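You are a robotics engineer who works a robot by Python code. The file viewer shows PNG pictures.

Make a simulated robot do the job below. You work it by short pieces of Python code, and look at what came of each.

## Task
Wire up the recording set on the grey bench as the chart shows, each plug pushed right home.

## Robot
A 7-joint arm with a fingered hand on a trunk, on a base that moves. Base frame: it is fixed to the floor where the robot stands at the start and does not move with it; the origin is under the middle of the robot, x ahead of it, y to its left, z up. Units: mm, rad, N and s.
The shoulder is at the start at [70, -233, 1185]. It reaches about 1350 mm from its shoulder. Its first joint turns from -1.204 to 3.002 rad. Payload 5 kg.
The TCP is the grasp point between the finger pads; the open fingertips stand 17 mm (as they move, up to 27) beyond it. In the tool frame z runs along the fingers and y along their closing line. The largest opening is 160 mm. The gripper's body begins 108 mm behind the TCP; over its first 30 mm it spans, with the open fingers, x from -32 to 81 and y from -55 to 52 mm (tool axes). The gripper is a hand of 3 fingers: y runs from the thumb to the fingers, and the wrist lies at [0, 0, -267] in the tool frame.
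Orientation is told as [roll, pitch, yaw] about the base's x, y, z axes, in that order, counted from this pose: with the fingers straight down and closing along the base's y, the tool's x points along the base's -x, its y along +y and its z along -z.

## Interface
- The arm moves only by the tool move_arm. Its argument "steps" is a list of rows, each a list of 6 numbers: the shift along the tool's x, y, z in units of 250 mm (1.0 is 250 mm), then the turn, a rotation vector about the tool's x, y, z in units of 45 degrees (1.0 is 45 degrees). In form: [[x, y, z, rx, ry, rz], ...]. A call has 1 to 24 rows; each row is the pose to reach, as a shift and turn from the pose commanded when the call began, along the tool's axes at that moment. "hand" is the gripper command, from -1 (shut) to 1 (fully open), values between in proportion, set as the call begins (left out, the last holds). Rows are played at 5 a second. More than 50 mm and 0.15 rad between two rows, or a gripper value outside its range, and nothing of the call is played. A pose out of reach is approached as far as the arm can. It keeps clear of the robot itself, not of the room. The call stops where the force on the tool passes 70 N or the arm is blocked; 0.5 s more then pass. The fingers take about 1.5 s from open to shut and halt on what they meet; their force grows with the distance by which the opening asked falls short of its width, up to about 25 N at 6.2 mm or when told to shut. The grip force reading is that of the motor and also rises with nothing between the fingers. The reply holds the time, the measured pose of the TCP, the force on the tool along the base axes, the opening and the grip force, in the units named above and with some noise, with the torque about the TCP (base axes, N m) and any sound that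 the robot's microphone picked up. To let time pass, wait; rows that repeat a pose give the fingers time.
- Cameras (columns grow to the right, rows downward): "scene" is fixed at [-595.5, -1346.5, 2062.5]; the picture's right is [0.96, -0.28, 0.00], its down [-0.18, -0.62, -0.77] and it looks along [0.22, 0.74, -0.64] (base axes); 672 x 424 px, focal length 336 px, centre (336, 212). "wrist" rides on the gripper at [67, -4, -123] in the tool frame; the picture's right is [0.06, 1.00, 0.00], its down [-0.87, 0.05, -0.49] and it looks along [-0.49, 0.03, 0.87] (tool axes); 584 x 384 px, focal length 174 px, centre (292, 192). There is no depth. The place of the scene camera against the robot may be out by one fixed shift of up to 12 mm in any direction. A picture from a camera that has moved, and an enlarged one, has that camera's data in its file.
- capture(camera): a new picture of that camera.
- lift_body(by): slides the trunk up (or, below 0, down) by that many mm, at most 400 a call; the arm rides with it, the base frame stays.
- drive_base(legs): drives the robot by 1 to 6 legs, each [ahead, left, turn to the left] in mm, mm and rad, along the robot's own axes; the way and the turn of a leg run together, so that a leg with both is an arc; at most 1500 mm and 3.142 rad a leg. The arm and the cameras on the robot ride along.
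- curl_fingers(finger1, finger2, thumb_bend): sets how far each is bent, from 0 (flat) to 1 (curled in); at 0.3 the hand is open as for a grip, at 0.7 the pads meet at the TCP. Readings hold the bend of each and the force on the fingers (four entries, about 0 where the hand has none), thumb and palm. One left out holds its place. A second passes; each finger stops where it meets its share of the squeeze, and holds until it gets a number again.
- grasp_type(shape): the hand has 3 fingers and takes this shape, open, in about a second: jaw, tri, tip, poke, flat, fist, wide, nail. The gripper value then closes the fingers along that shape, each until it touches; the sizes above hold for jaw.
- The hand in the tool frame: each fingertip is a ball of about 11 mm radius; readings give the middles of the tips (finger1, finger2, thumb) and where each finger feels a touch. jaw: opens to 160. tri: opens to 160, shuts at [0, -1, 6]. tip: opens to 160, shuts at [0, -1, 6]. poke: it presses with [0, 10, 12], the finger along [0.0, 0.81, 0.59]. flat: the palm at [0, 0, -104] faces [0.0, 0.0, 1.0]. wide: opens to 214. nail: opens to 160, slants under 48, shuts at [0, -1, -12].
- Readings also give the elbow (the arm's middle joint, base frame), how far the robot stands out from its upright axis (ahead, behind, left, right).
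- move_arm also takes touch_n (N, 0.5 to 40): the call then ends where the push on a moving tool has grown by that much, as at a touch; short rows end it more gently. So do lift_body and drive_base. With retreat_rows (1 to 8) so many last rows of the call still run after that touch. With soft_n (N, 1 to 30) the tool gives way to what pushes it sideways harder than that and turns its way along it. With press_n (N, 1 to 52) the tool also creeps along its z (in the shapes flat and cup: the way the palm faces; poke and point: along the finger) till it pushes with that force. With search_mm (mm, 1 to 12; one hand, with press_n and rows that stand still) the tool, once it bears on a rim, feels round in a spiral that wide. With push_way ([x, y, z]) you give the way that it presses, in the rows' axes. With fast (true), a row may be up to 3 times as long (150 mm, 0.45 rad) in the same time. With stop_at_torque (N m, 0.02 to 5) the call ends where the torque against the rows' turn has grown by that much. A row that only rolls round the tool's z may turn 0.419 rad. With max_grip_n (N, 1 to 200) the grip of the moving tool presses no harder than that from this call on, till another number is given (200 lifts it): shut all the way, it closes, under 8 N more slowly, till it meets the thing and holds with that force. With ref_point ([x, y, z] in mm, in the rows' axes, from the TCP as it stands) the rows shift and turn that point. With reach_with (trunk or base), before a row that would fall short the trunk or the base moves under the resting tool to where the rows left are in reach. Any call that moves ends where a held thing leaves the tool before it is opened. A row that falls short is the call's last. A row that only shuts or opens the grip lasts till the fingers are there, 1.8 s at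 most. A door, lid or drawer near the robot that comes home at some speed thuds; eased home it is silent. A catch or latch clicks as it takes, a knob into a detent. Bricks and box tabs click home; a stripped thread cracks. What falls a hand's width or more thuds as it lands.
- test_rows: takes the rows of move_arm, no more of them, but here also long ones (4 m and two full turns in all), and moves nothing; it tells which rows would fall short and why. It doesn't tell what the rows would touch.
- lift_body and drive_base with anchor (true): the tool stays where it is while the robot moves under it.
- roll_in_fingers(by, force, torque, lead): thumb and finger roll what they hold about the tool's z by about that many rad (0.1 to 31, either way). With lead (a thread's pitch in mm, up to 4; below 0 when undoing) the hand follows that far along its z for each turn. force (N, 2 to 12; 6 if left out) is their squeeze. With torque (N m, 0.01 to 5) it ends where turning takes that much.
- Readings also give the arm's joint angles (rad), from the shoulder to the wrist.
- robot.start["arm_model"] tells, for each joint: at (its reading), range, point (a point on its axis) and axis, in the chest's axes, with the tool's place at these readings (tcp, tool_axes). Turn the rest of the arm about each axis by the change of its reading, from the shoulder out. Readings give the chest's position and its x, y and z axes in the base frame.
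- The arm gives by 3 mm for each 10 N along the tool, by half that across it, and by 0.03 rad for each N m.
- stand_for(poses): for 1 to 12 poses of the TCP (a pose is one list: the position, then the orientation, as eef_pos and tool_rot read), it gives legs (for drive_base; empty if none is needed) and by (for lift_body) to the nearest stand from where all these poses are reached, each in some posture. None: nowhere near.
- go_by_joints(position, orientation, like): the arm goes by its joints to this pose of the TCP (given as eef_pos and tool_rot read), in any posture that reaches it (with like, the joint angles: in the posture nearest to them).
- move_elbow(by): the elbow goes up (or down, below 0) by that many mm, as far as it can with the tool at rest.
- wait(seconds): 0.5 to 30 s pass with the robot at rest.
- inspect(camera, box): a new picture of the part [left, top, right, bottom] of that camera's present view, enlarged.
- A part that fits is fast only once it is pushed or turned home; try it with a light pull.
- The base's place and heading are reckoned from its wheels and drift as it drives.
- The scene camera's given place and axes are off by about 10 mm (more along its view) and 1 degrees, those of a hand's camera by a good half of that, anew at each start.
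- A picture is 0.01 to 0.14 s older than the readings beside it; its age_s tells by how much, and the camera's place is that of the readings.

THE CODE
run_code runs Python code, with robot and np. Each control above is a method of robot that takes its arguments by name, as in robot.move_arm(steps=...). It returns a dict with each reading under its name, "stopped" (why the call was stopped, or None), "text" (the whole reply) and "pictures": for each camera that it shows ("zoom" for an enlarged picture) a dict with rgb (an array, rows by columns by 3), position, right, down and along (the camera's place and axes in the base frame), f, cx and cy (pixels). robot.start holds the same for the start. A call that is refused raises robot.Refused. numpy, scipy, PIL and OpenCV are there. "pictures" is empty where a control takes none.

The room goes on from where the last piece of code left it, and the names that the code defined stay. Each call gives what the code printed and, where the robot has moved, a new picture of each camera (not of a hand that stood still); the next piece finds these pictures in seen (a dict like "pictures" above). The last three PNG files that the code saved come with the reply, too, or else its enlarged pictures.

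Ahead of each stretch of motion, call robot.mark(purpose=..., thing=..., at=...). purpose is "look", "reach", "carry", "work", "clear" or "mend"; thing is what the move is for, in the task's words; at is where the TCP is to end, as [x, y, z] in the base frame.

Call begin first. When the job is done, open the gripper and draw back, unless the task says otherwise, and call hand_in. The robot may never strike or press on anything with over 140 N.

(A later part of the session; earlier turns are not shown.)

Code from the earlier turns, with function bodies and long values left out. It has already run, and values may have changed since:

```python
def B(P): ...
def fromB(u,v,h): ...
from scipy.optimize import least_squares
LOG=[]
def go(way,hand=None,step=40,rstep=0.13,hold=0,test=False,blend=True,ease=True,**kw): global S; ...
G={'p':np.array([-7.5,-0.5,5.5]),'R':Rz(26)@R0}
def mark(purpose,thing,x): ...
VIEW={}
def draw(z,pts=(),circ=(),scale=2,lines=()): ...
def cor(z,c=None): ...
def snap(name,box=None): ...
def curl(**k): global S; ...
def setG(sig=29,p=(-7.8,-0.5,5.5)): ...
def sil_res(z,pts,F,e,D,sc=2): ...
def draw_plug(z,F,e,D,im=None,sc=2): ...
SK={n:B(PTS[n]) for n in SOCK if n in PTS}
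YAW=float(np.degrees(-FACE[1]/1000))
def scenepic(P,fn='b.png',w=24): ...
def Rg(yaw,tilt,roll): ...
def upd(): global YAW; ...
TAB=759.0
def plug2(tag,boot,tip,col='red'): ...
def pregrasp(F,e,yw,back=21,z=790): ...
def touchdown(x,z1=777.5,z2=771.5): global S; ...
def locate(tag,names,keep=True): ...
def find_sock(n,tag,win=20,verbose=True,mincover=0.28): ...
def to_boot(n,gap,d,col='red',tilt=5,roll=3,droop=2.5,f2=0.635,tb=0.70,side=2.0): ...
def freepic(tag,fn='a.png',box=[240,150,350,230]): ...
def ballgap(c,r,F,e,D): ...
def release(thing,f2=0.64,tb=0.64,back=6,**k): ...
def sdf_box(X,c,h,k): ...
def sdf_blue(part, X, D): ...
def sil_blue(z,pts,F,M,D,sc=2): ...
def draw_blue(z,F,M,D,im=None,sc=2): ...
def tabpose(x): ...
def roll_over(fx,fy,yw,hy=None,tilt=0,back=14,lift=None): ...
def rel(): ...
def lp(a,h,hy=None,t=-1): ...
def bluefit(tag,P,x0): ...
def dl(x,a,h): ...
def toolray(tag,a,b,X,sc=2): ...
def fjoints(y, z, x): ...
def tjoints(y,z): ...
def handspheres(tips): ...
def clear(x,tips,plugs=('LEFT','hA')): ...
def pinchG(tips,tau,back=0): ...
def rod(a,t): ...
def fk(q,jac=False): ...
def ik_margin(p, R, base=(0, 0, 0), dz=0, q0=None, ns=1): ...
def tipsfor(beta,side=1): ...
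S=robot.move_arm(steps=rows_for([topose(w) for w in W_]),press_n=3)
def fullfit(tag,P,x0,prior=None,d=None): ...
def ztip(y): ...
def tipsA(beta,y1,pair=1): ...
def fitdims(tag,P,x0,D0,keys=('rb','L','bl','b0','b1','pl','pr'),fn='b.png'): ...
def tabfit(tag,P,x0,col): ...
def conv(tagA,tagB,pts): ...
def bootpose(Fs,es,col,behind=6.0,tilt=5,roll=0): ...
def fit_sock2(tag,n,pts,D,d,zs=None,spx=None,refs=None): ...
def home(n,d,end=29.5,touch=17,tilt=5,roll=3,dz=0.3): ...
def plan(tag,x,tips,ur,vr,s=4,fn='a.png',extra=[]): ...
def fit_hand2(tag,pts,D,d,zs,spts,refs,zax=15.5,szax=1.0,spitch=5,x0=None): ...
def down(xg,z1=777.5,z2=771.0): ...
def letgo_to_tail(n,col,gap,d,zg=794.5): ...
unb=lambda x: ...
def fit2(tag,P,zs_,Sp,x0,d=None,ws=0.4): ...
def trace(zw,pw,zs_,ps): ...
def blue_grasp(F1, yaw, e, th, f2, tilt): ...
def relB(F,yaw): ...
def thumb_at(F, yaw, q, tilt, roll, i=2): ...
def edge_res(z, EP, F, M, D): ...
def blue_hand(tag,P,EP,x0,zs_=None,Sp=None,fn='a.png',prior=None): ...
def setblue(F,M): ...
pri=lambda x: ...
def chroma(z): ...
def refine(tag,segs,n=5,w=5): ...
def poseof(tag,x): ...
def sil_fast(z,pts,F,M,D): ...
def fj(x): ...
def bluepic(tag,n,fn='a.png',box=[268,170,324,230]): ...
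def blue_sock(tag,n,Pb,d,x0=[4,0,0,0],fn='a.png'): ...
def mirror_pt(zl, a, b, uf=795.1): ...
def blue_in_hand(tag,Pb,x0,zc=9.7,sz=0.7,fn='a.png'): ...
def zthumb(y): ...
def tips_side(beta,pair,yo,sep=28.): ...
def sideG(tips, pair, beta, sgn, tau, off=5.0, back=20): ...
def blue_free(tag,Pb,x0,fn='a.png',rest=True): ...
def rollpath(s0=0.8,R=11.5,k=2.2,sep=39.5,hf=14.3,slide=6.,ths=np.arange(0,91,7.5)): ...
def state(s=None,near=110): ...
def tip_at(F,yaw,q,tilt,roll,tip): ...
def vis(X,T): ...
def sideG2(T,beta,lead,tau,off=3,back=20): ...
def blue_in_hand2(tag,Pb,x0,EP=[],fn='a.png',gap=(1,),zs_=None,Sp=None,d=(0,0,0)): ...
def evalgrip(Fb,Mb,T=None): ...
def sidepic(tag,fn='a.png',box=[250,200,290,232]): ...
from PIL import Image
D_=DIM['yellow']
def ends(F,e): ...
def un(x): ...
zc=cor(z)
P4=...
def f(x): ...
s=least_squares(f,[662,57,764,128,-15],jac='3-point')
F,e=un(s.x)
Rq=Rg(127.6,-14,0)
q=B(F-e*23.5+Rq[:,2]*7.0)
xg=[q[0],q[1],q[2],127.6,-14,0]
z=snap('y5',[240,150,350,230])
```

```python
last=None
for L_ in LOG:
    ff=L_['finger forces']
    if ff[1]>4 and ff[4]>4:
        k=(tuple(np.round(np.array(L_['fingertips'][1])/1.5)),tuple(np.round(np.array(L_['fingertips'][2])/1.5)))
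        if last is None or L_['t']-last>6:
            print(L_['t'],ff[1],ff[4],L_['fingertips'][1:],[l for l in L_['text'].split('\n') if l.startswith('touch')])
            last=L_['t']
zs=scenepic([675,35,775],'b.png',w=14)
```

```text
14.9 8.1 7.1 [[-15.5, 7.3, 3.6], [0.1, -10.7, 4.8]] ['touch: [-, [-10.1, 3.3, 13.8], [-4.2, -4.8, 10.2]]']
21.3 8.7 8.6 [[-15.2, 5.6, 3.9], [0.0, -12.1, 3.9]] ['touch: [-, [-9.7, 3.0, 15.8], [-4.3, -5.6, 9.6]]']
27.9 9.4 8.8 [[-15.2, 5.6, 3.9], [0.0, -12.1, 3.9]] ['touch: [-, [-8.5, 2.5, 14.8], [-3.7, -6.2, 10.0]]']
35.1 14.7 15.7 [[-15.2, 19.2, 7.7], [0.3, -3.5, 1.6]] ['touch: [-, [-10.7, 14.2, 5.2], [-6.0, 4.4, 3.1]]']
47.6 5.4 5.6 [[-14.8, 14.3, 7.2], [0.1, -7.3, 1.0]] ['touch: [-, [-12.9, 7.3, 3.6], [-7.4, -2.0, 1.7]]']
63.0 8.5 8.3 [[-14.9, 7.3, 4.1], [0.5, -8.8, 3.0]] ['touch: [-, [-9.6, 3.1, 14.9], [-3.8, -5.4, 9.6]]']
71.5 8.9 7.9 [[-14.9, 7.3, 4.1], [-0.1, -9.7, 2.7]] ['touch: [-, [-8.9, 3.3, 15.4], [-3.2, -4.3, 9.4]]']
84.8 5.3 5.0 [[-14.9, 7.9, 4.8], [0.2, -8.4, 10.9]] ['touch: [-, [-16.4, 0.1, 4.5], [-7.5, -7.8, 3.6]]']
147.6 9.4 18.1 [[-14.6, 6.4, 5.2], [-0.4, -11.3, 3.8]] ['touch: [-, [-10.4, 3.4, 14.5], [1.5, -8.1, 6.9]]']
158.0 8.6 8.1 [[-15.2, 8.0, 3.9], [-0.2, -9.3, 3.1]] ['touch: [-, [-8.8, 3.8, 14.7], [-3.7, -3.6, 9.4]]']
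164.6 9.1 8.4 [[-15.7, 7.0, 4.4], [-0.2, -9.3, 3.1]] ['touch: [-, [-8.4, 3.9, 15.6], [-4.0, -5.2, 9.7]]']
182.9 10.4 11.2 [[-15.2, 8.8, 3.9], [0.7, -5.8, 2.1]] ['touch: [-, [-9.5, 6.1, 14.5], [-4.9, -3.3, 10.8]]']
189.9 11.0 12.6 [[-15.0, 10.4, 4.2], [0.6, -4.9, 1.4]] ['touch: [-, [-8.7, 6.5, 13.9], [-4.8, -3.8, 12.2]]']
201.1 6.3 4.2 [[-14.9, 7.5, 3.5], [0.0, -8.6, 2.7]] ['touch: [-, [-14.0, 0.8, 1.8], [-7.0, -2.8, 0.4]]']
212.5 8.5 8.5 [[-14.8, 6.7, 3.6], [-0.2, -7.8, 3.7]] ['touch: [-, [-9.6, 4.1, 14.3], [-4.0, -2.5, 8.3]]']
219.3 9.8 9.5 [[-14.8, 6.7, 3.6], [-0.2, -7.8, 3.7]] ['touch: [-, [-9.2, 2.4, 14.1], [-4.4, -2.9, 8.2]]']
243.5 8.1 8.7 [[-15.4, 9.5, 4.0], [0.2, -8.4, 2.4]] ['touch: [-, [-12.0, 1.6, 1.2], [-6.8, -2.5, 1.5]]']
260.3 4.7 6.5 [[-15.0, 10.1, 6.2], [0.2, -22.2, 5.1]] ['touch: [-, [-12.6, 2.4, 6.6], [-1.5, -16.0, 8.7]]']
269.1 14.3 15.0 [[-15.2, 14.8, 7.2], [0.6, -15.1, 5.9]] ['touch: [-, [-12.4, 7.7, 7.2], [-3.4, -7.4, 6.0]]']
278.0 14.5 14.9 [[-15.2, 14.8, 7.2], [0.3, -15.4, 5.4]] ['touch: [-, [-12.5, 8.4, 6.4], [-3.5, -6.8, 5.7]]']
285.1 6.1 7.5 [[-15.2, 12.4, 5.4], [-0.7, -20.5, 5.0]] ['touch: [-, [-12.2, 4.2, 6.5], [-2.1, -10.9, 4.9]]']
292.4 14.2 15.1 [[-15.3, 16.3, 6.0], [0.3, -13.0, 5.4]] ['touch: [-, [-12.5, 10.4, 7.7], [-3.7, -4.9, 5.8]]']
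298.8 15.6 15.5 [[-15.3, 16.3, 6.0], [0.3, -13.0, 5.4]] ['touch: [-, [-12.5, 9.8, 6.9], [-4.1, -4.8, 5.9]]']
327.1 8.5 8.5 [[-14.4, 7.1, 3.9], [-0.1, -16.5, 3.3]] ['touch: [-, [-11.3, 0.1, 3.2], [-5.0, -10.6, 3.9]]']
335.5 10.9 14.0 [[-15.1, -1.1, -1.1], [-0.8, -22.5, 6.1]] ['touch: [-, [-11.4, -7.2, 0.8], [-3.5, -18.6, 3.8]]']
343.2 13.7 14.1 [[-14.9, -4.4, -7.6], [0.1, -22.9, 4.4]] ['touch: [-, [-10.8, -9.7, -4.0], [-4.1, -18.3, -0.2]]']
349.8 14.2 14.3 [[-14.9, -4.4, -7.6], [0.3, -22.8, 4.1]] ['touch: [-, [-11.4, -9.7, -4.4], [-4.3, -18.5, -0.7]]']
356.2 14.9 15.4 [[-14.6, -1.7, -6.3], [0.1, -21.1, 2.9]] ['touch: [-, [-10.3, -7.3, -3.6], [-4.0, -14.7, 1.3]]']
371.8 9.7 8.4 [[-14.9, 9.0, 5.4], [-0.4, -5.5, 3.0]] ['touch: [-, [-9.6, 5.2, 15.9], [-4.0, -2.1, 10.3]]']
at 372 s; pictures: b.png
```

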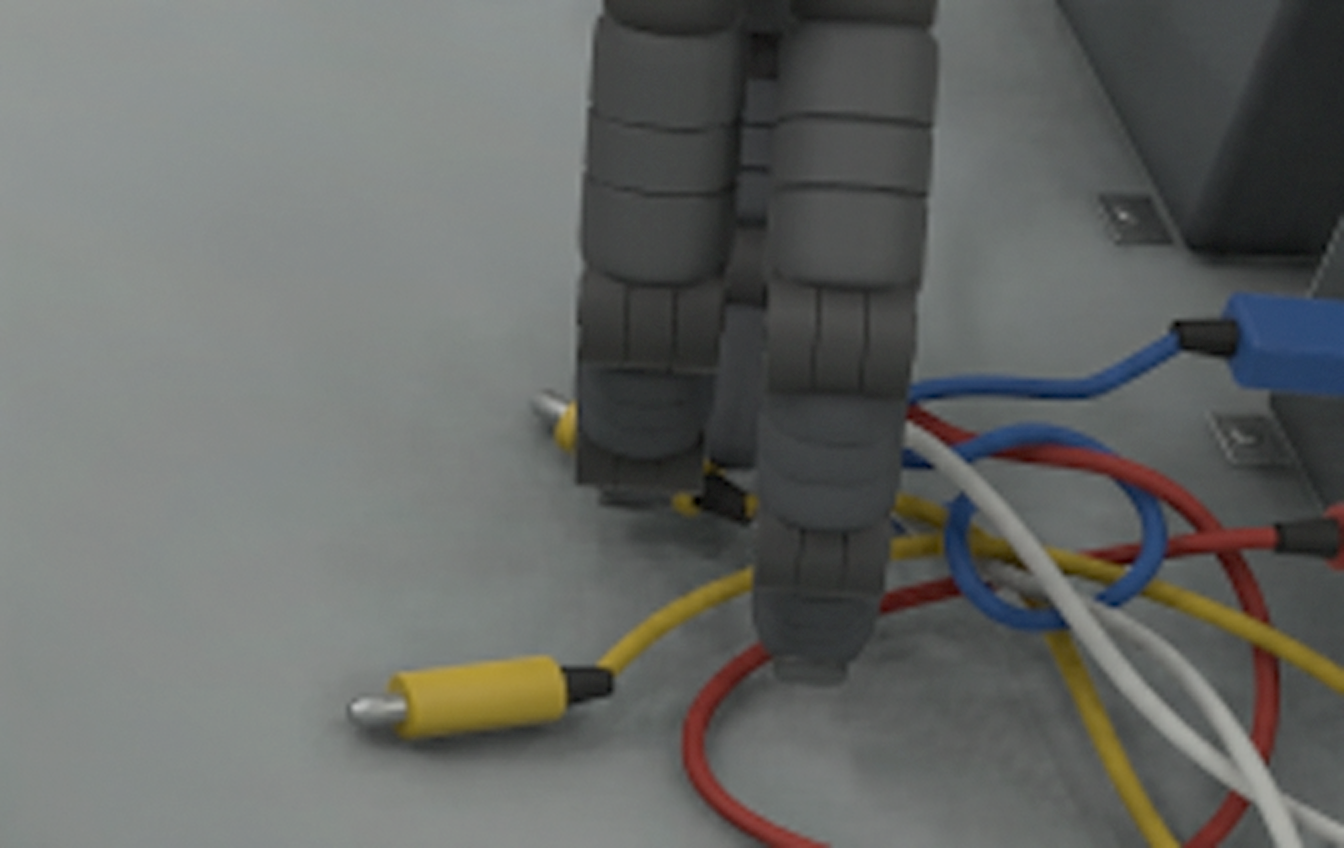

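```python
mark('carry','yellow plug',[765,-161,811,0,0,0])
go([[664,44,785,127,-12,0],[635,42,797,122,-6,0],[600,20,808,108,0,0]],step=6,touch_n=4,hold=1)
z=snap('y6',[240,150,350,230]);Image.fromarray(draw(z,scale=2)).save('a.png')
zs=scenepic([670,0,780],'b.png',w=32)
```

```text
t 375.6 | state [611.29  24.69 804.55 111.27  -1.48  -0.16] | F [ 0.73 -0.29 -0.4 ] T [0. 0. 0.] | ff [0.1, 0.0, 0.1, 0.0, 0.1, 0.1] tips [[15.1, 59.9, 5.8], [-15.0, 5.4, 2.9], [0.1, -7.8, 1.8]] bend [0.45, 0.72, 0.72]
   > stopped in row 15: the held thing left the tool; the commanded pose is now the measured one
at 376 s; pictures: scene, wrist, a.png, b.png
```

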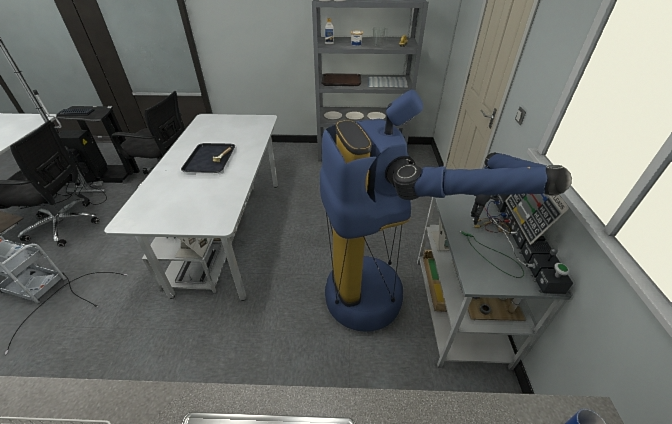

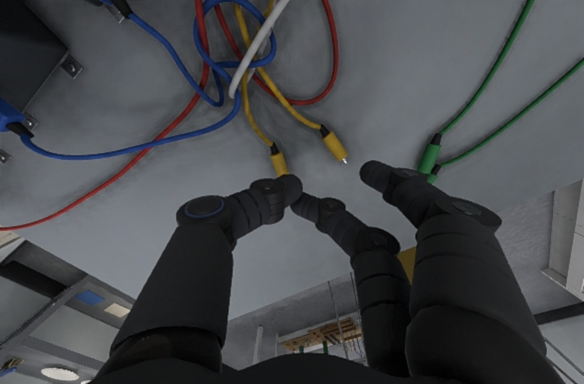

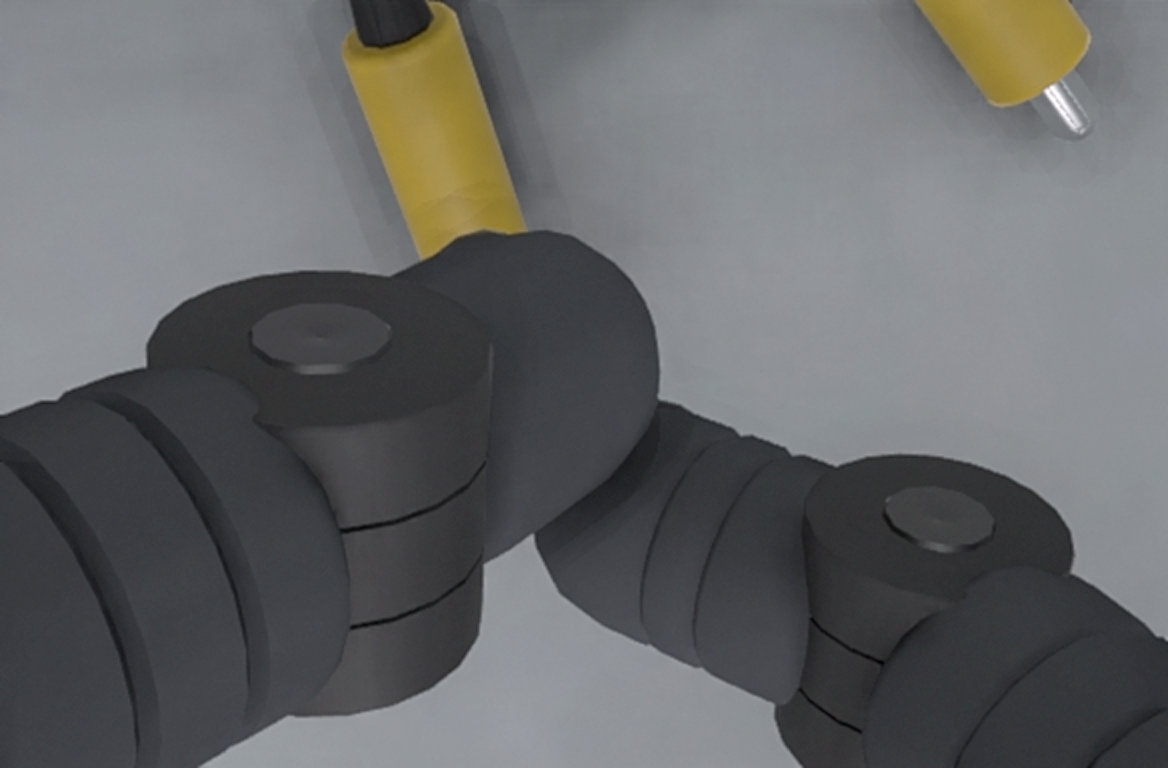

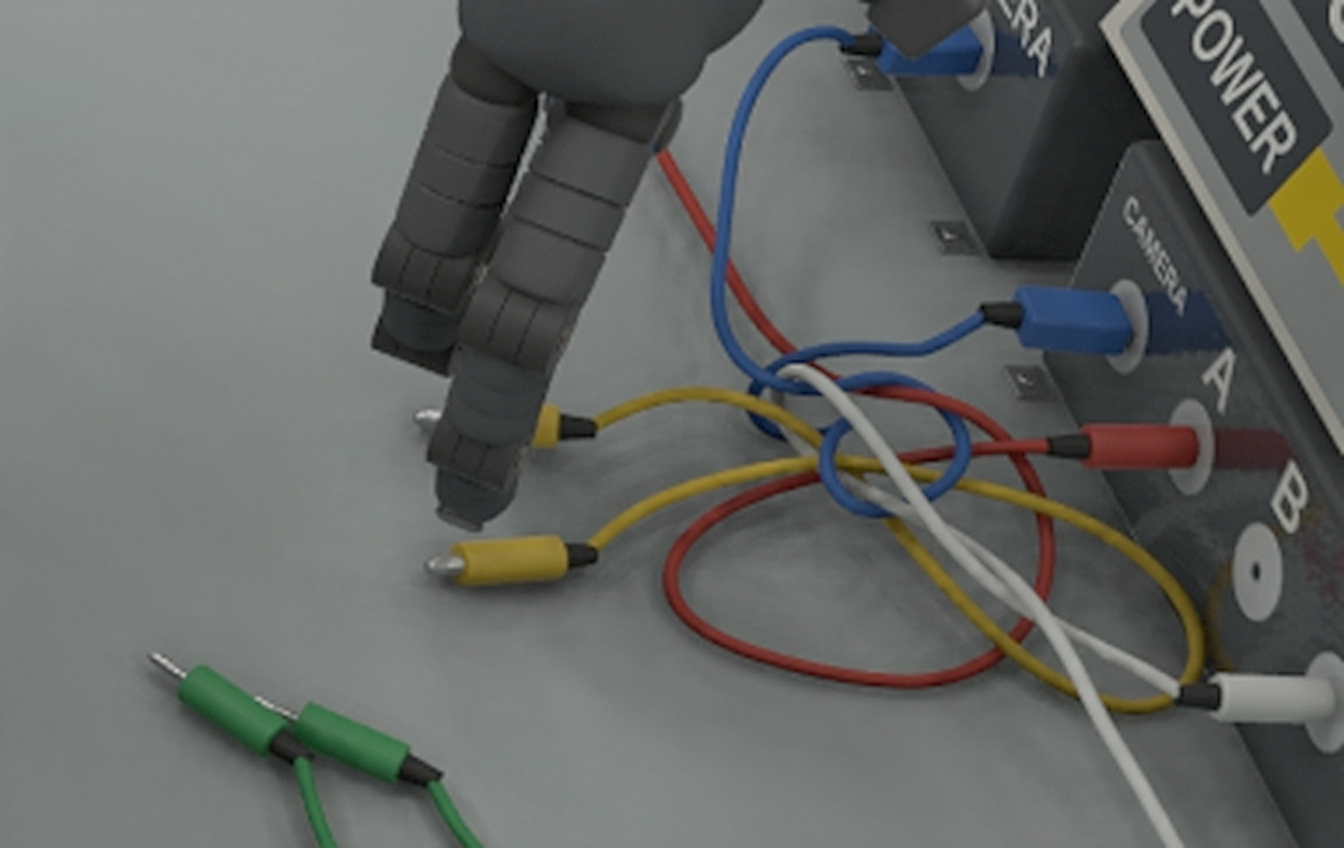

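```python
print(set(L_['shape'] for L_ in LOG))
z=snap('y7',[215,60,375,180]);Image.fromarray(draw(z,scale=2)).save('a.png')
snap('y8');plan('y8',state(),S['fingertips'],(500,800),(-140,140),s=3,fn='b.png')
zs=scenepic([680,-10,780],'c.png',w=26)
```

```text
{'tip', 'fingers'}
at 376 s; pictures: a.png, b.png, c.png
```

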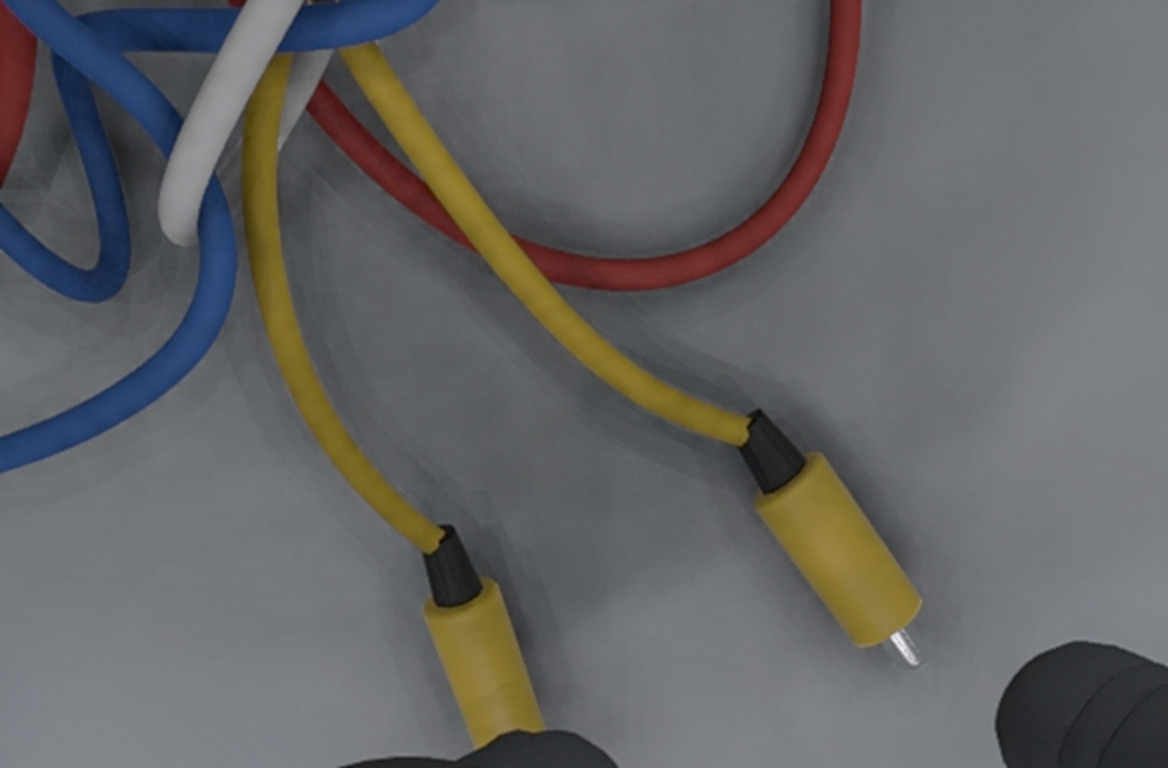

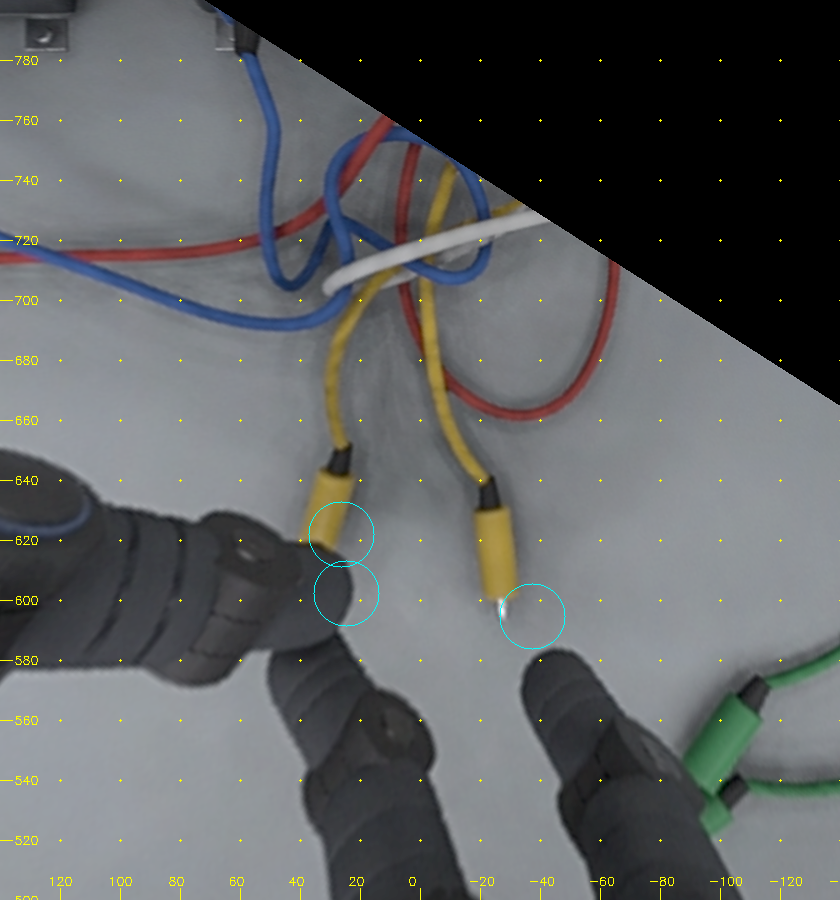

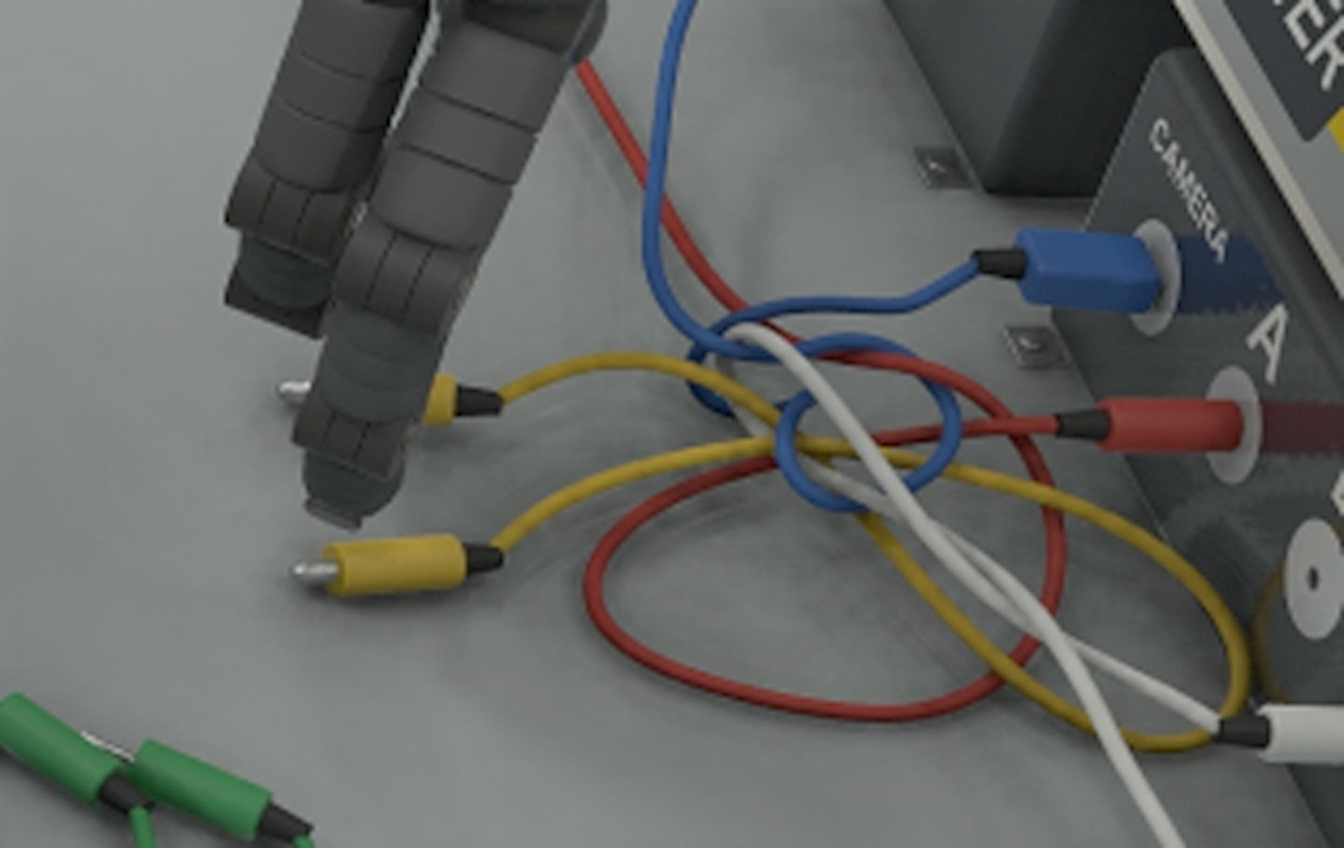

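```python
P7={'body':[(426,612),(447,672),(468,732),(500,592),(520,655),(540,715),(493,579)],'boot':[(424,555),(433,592),(455,532),(478,585)]}
FA,eA,ywA=tabfit('y7',P7,[616,35,163],'yellow')
setG(33,(-7.7,-3.6,5.4))
xg=pregrasp(FA,eA,ywA,back=23,z=794);print(xg)
mark('mend','yellow plug',xg[:2]+[772]+xg[3:])
curl(finger2=0.665,thumb_bend=0.63)
x=state()
go([[xg[0]-6,xg[1],803,xg[3]-8,0,0],xg],step=14,hold=1)
z=snap('y9',[225,140,350,220]);zc=cor(z);Image.fromarray(draw_plug(zc,fromB(*FA),fromB(*eA),D_)).save('a.png')
plan('y8',xg[:2]+[772]+xg[3:],S['fingertips'],(540,760),(-100,120),s=3.5,fn='b.png')
```

```text
y7 yellow [616.22  34.42 164.11] res [-0.12  0.04  0.22  0.21  0.06  0.05 -0.    0.02 -0.12 -0.29 -0.06]
[np.float64(638.3391642001739), np.float64(28.124628067466602), 794, np.float64(164.10899893960223), 0, 0]
t 376.6 | state [612.73  26.8  805.06 111.28  -1.52  -0.19] | F [-0.57 -0.19  0.1 ] T [-0.02 -0.02  0.01] | ff [0.1, 0.0, 0.1, 0.0, 0.0, 0.1] tips [[15.1, 59.9, 5.8], [-15.0, 18.2, 5.9], [-0.1, -25.9, 4.9]] bend [0.45, 0.66, 0.63]
   > mean force: [0.0, -0.11, 0.05]
t 378.8 | state [639.31  27.36 795.17 164.36  -0.1    0.25] | F [ 0.22 -0.03 -0.3 ] T [-0.    0.01  0.01] | ff [0.0, 0.0, 0.1, 0.0, 0.1, 0.1] tips [[15.1, 59.9, 5.8], [-15.0, 18.2, 5.9], [-0.1, -25.9, 4.9]] bend [0.45, 0.66, 0.63]
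at 379 s; pictures: scene, wrist, a.png, b.png
```

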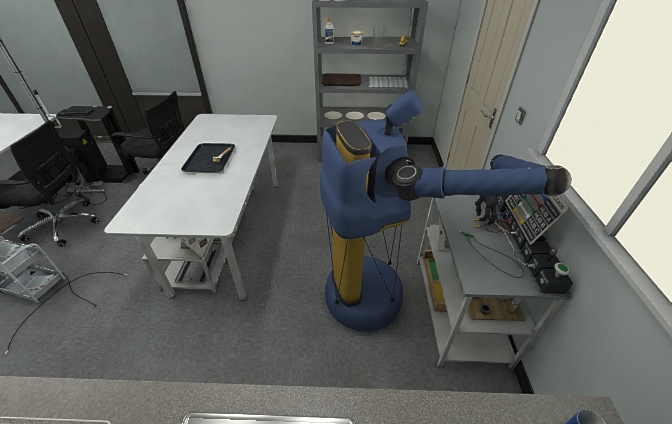

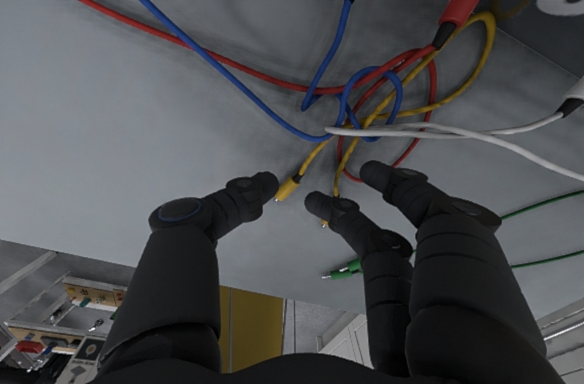

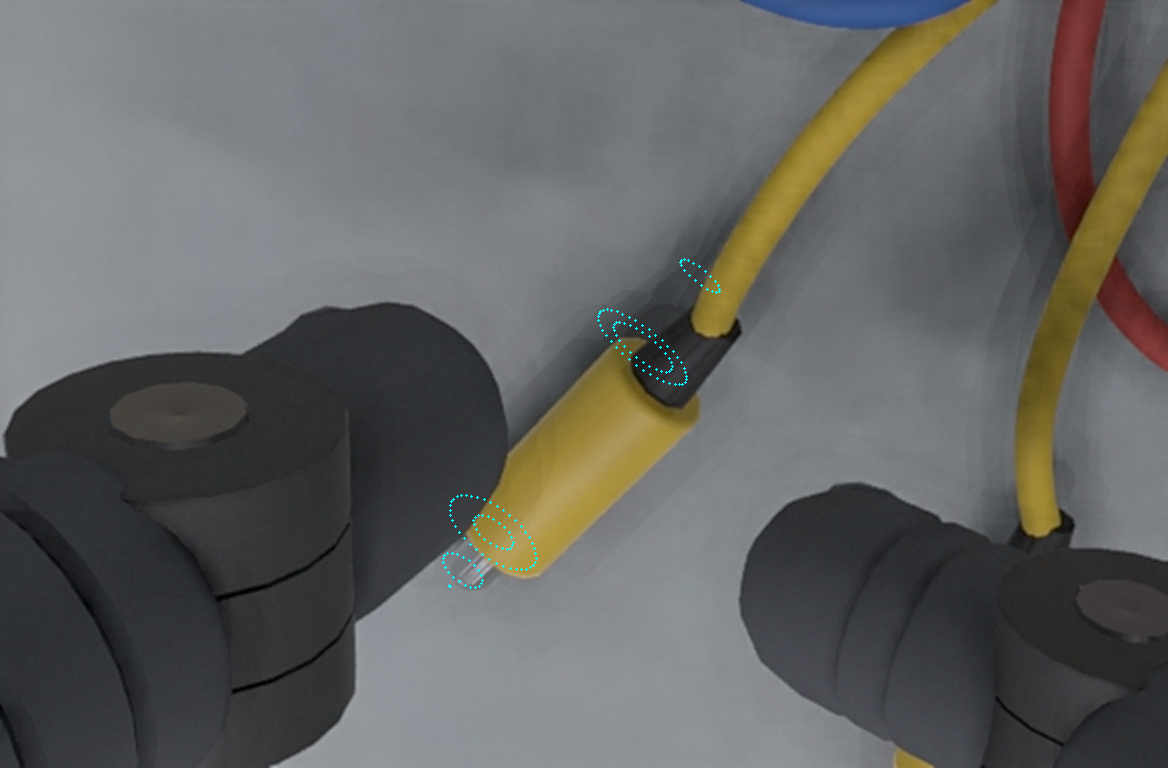

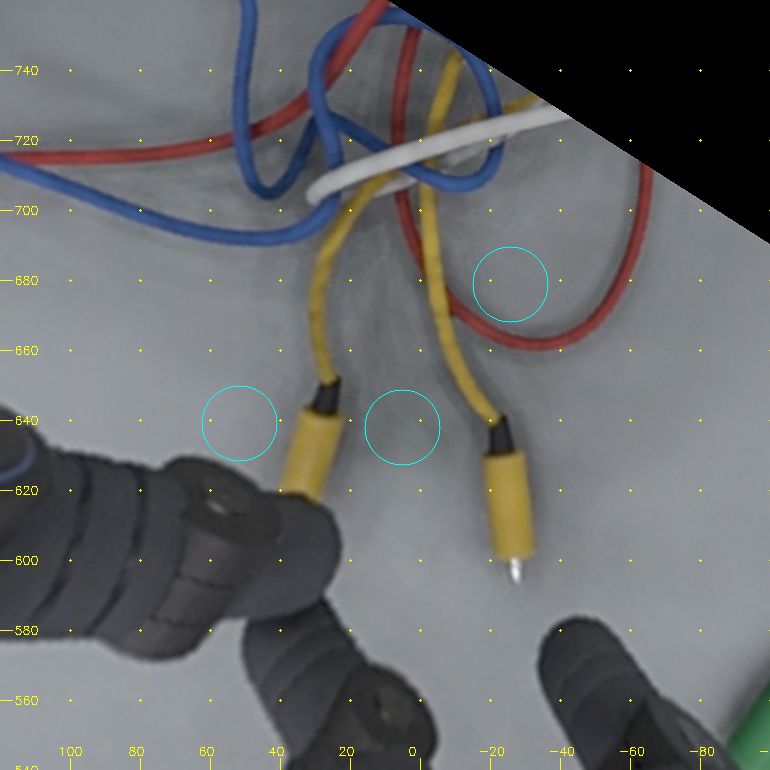

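```python
P9={'body':[(620,342),(580,382),(520,442),(699,415),(690,430),(620,497),(548,568),(525,577),(505,574),(640,337)],'pin':[(448,562),(452,582),(470,588),(488,578)],'boot':[(741,330),(715,372),(690,398),(668,330),(690,315)]}
z7=cor(VIEW['y7']);z9=cor(VIEW['y9'])
def f(x):
    F,e=un(x);a=dict(z7,position=z7['position']+x[5:8])
    return np.r_[sil_res(z9,P9,F,e,D_)/0.15,sil_res(a,P7,F,e,D_)/0.2,x[5:8]/0.8,(x[2]-(TAB+5.7))/0.7]
s=least_squares(f,[616,34,765,164,-15,0,0,0],jac='3-point');print(s.x,s.fun.round(1))
F,e=un(s.x);Image.fromarray(draw_plug(z9,F,e,D_)).save('a.png')
print(B(F-e*23),B(F-e*38.4))
zs=scenepic([640,20,770],'b.png',w=14)
```

```text
[616.91  33.47 766.12 161.83 -11.47  -1.03  -0.18   0.49] [ 0.2 -0.5  0.1 -0.2 -0.3  0.5  2.5  1.   1.5  2.9 -0.3  1.  -0.9 -2.2
  0.1  0.5 -2.2 -1.  -1.6 -1.5 -0.7  0.2 -0.1 -0.2  0.6 -0.4  0.2 -0.8
 -2.1 -2.8 -1.3 -0.2  0.6  2. ]
[638.33  26.45 770.7 ] [652.67  21.74 773.76]
at 379 s; pictures: a.png, b.png
```

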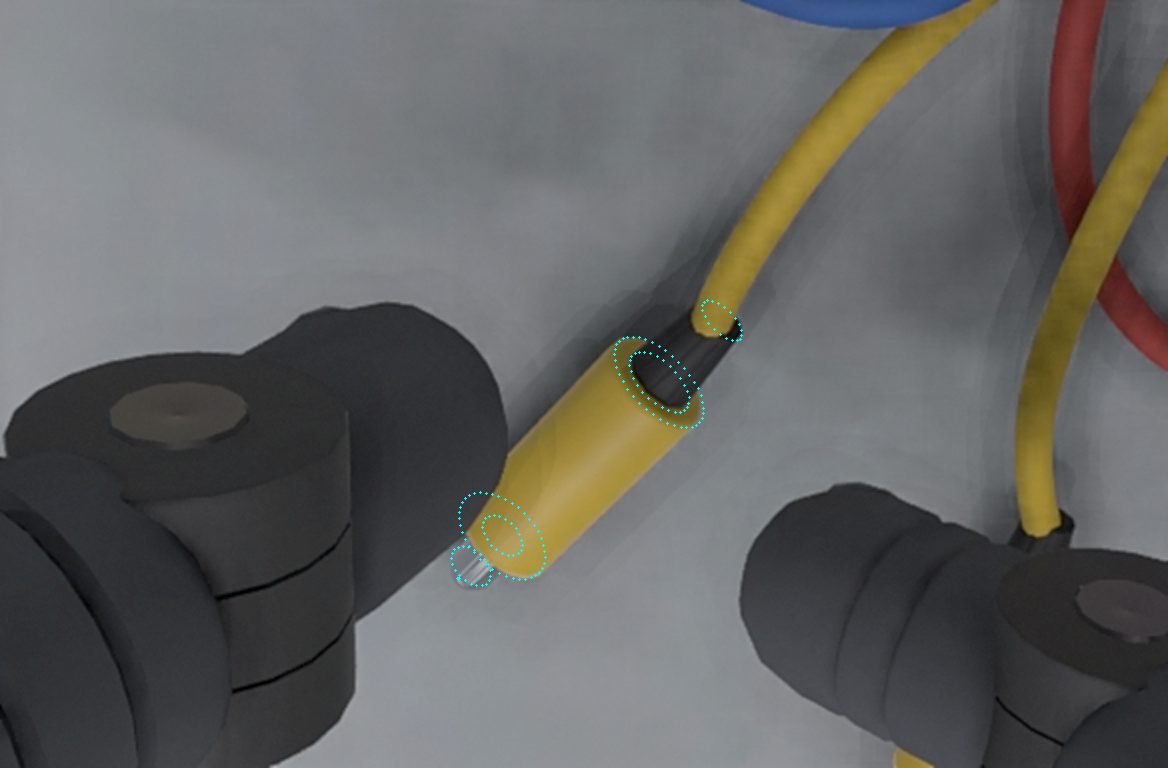

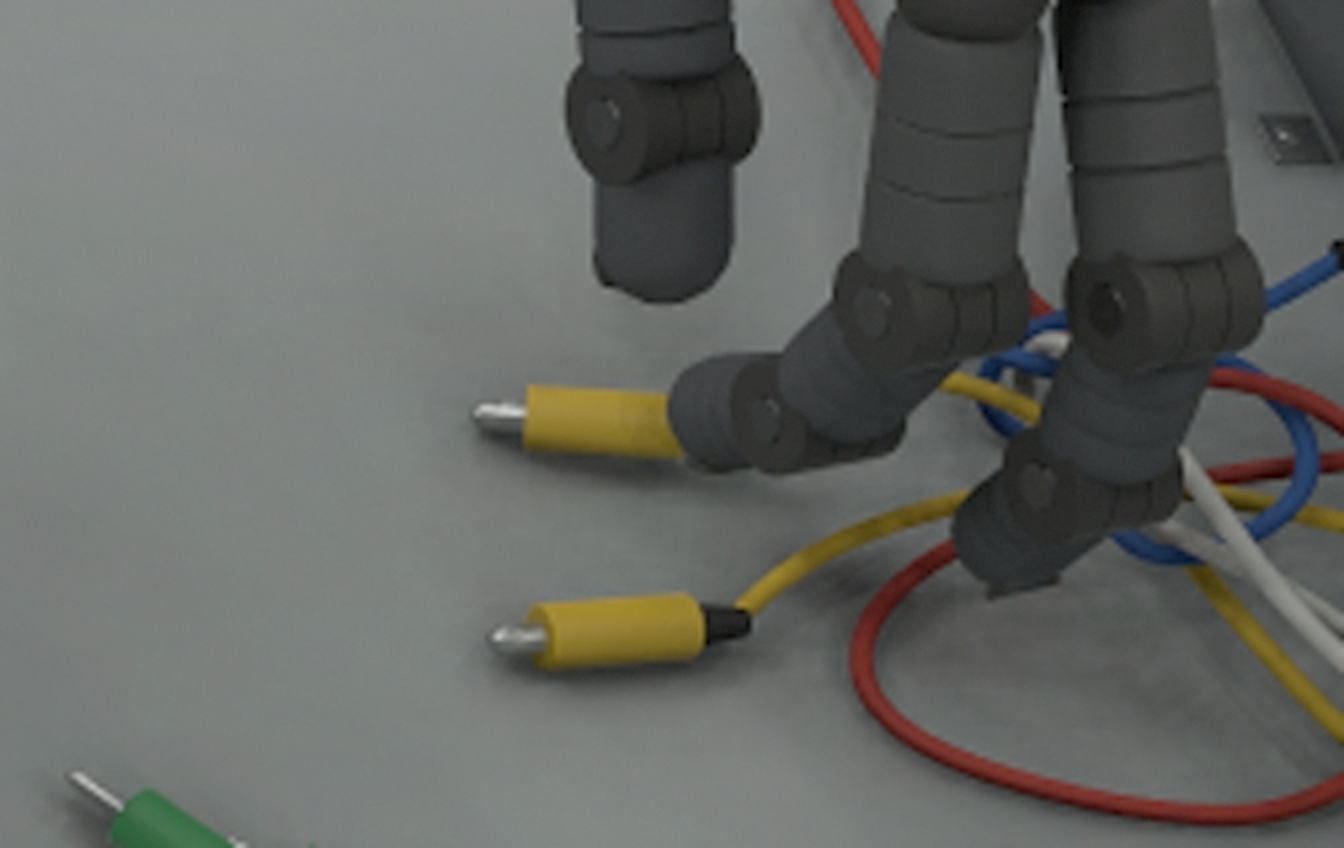

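```python
G0=dict(G)
setG(33,(-7.5,-2,5.2))
Tp=[[15,60,6],[-15,10,5],[0,-14,5]]
for back in (21,23,25):
  for tl in (6,10,14):
    print(back,tl,clear([SK['hP'][0]-back,SK['hP'][1],801.25,YAW,tl,0],Tp,plugs=('hC',)))
setG(33,(-7.7,-3.3,5.4))
q=B(F-e*23.2)
xg=[q[0],q[1],790,s.x[3],0,0]
down(xg)
```

```text
21 6 {'table': (25.0, 'f10'), 'box': (-5.4, 'th1'), 'hC': (3.0, 'f21'), 'chart': (-4.3, 'th1')}
21 10 {'table': (21.3, 'f10'), 'box': (-2.5, 'th1'), 'hC': (2.3, 'f21'), 'chart': (-0.2, 'th1')}
21 14 {'table': (17.7, 'f10'), 'box': (0.5, 'th1'), 'hC': (1.6, 'f21'), 'chart': (2.8, 'th1')}
23 6 {'table': (25.0, 'f10'), 'box': (-3.5, 'th1'), 'hC': (3.0, 'f21'), 'chart': (-2.4, 'th1')}
23 10 {'table': (21.3, 'f10'), 'box': (-0.5, 'th1'), 'hC': (2.3, 'f21'), 'chart': (1.7, 'th1')}
23 14 {'table': (17.7, 'f10'), 'box': (2.4, 'th1'), 'hC': (1.6, 'f21'), 'chart': (4.6, 'th1')}
25 6 {'table': (25.0, 'f10'), 'box': (-1.6, 'th1'), 'hC': (3.0, 'f21'), 'chart': (-0.5, 'th2')}
25 10 {'table': (21.3, 'f10'), 'box': (1.4, 'th1'), 'hC': (2.3, 'f21'), 'chart': (3.6, 'th2')}
25 14 {'table': (17.7, 'f10'), 'box': (4.4, 'th1'), 'hC': (1.6, 'f21'), 'chart': (6.5, 'th1')}
t 381.2 | state [638.96  26.54 772.62 161.67   0.11  -0.15] | F [-0.47  1.11  0.9 ] T [ 0.03  0.01 -0.01] | ff [0.1, 0.0, 0.1, 0.0, 0.7, 0.1] tips [[15.1, 59.9, 5.8], [-15.0, 18.2, 5.9], [-0.1, -25.9, 4.9]] bend [0.45, 0.66, 0.63]
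   > touch: [-, -, [0.8, -28.7, 18.7]]
   > stopped in row 6: the force on the tool changed by as much as was asked; the commanded pose now lies on the row's line, as far along as the tool got
at 381 s; pictures: scene, wrist
```

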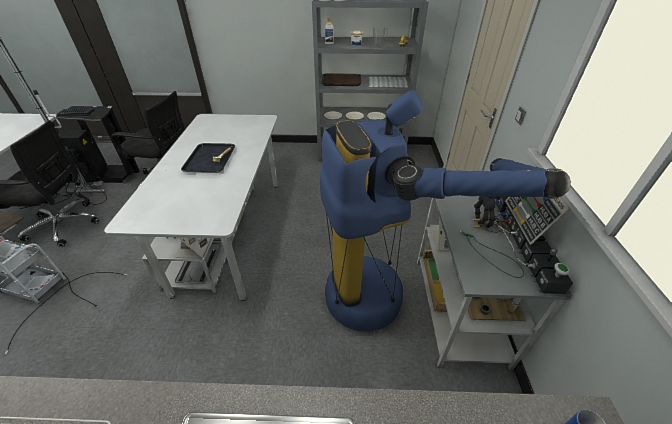

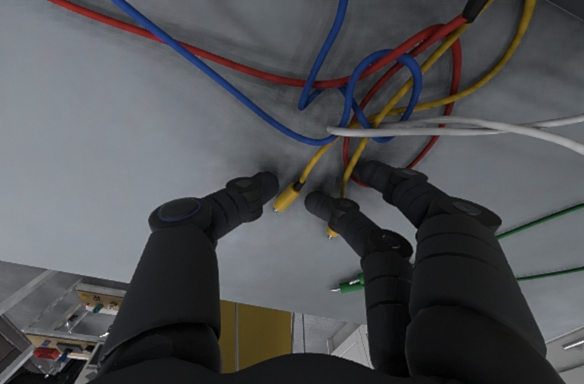

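```python
z=snap('y10',[255,165,340,222]);zc=cor(z);Image.fromarray(draw_plug(zc,F,e,D_)).save('a.png')
```

```text
at 381 s; pictures: a.png
```

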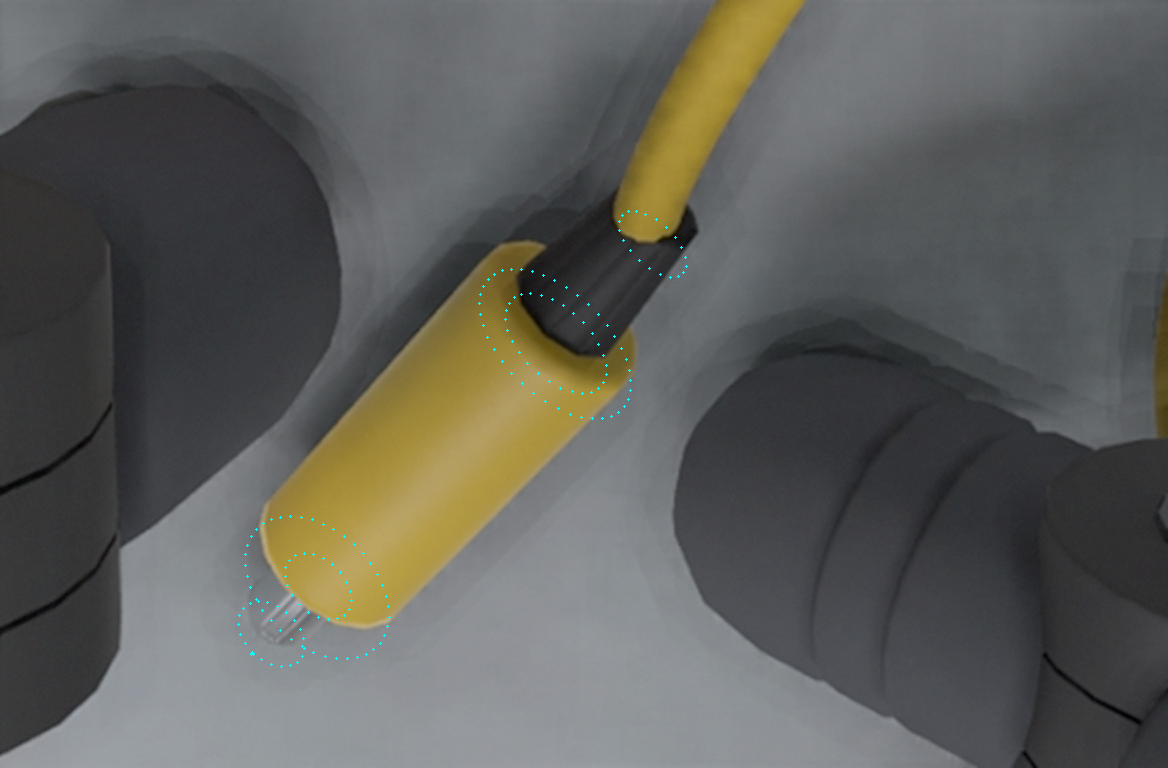

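```python
curl(finger2=0.76,thumb_bend=0.69)
z=snap('y11',[255,165,340,222]);zc=cor(z);Image.fromarray(draw(zc)).save('a.png')
zs=scenepic([640,20,770],'b.png',w=14)
```

```text
t 382.2 | state [638.01  26.35 774.58 161.7    0.09  -0.31] | F [-0.32 -1.9   6.2 ] T [ 0.13  0.03 -0.02] | ff [0.0, 8.6, 0.0, 0.1, 15.0, 0.1] tips [[15.1, 59.9, 5.8], [-15.2, 4.2, 0.1], [0.0, -20.4, 7.2]] bend [0.45, 0.74, 0.68]
   > mean force: [-0.03, 0.03, 3.3]
   > touch: [-, [-9.2, -1.0, 10.6], [-2.5, -16.8, 14.2]]
at 382 s; pictures: scene, wrist, a.png, b.png
```

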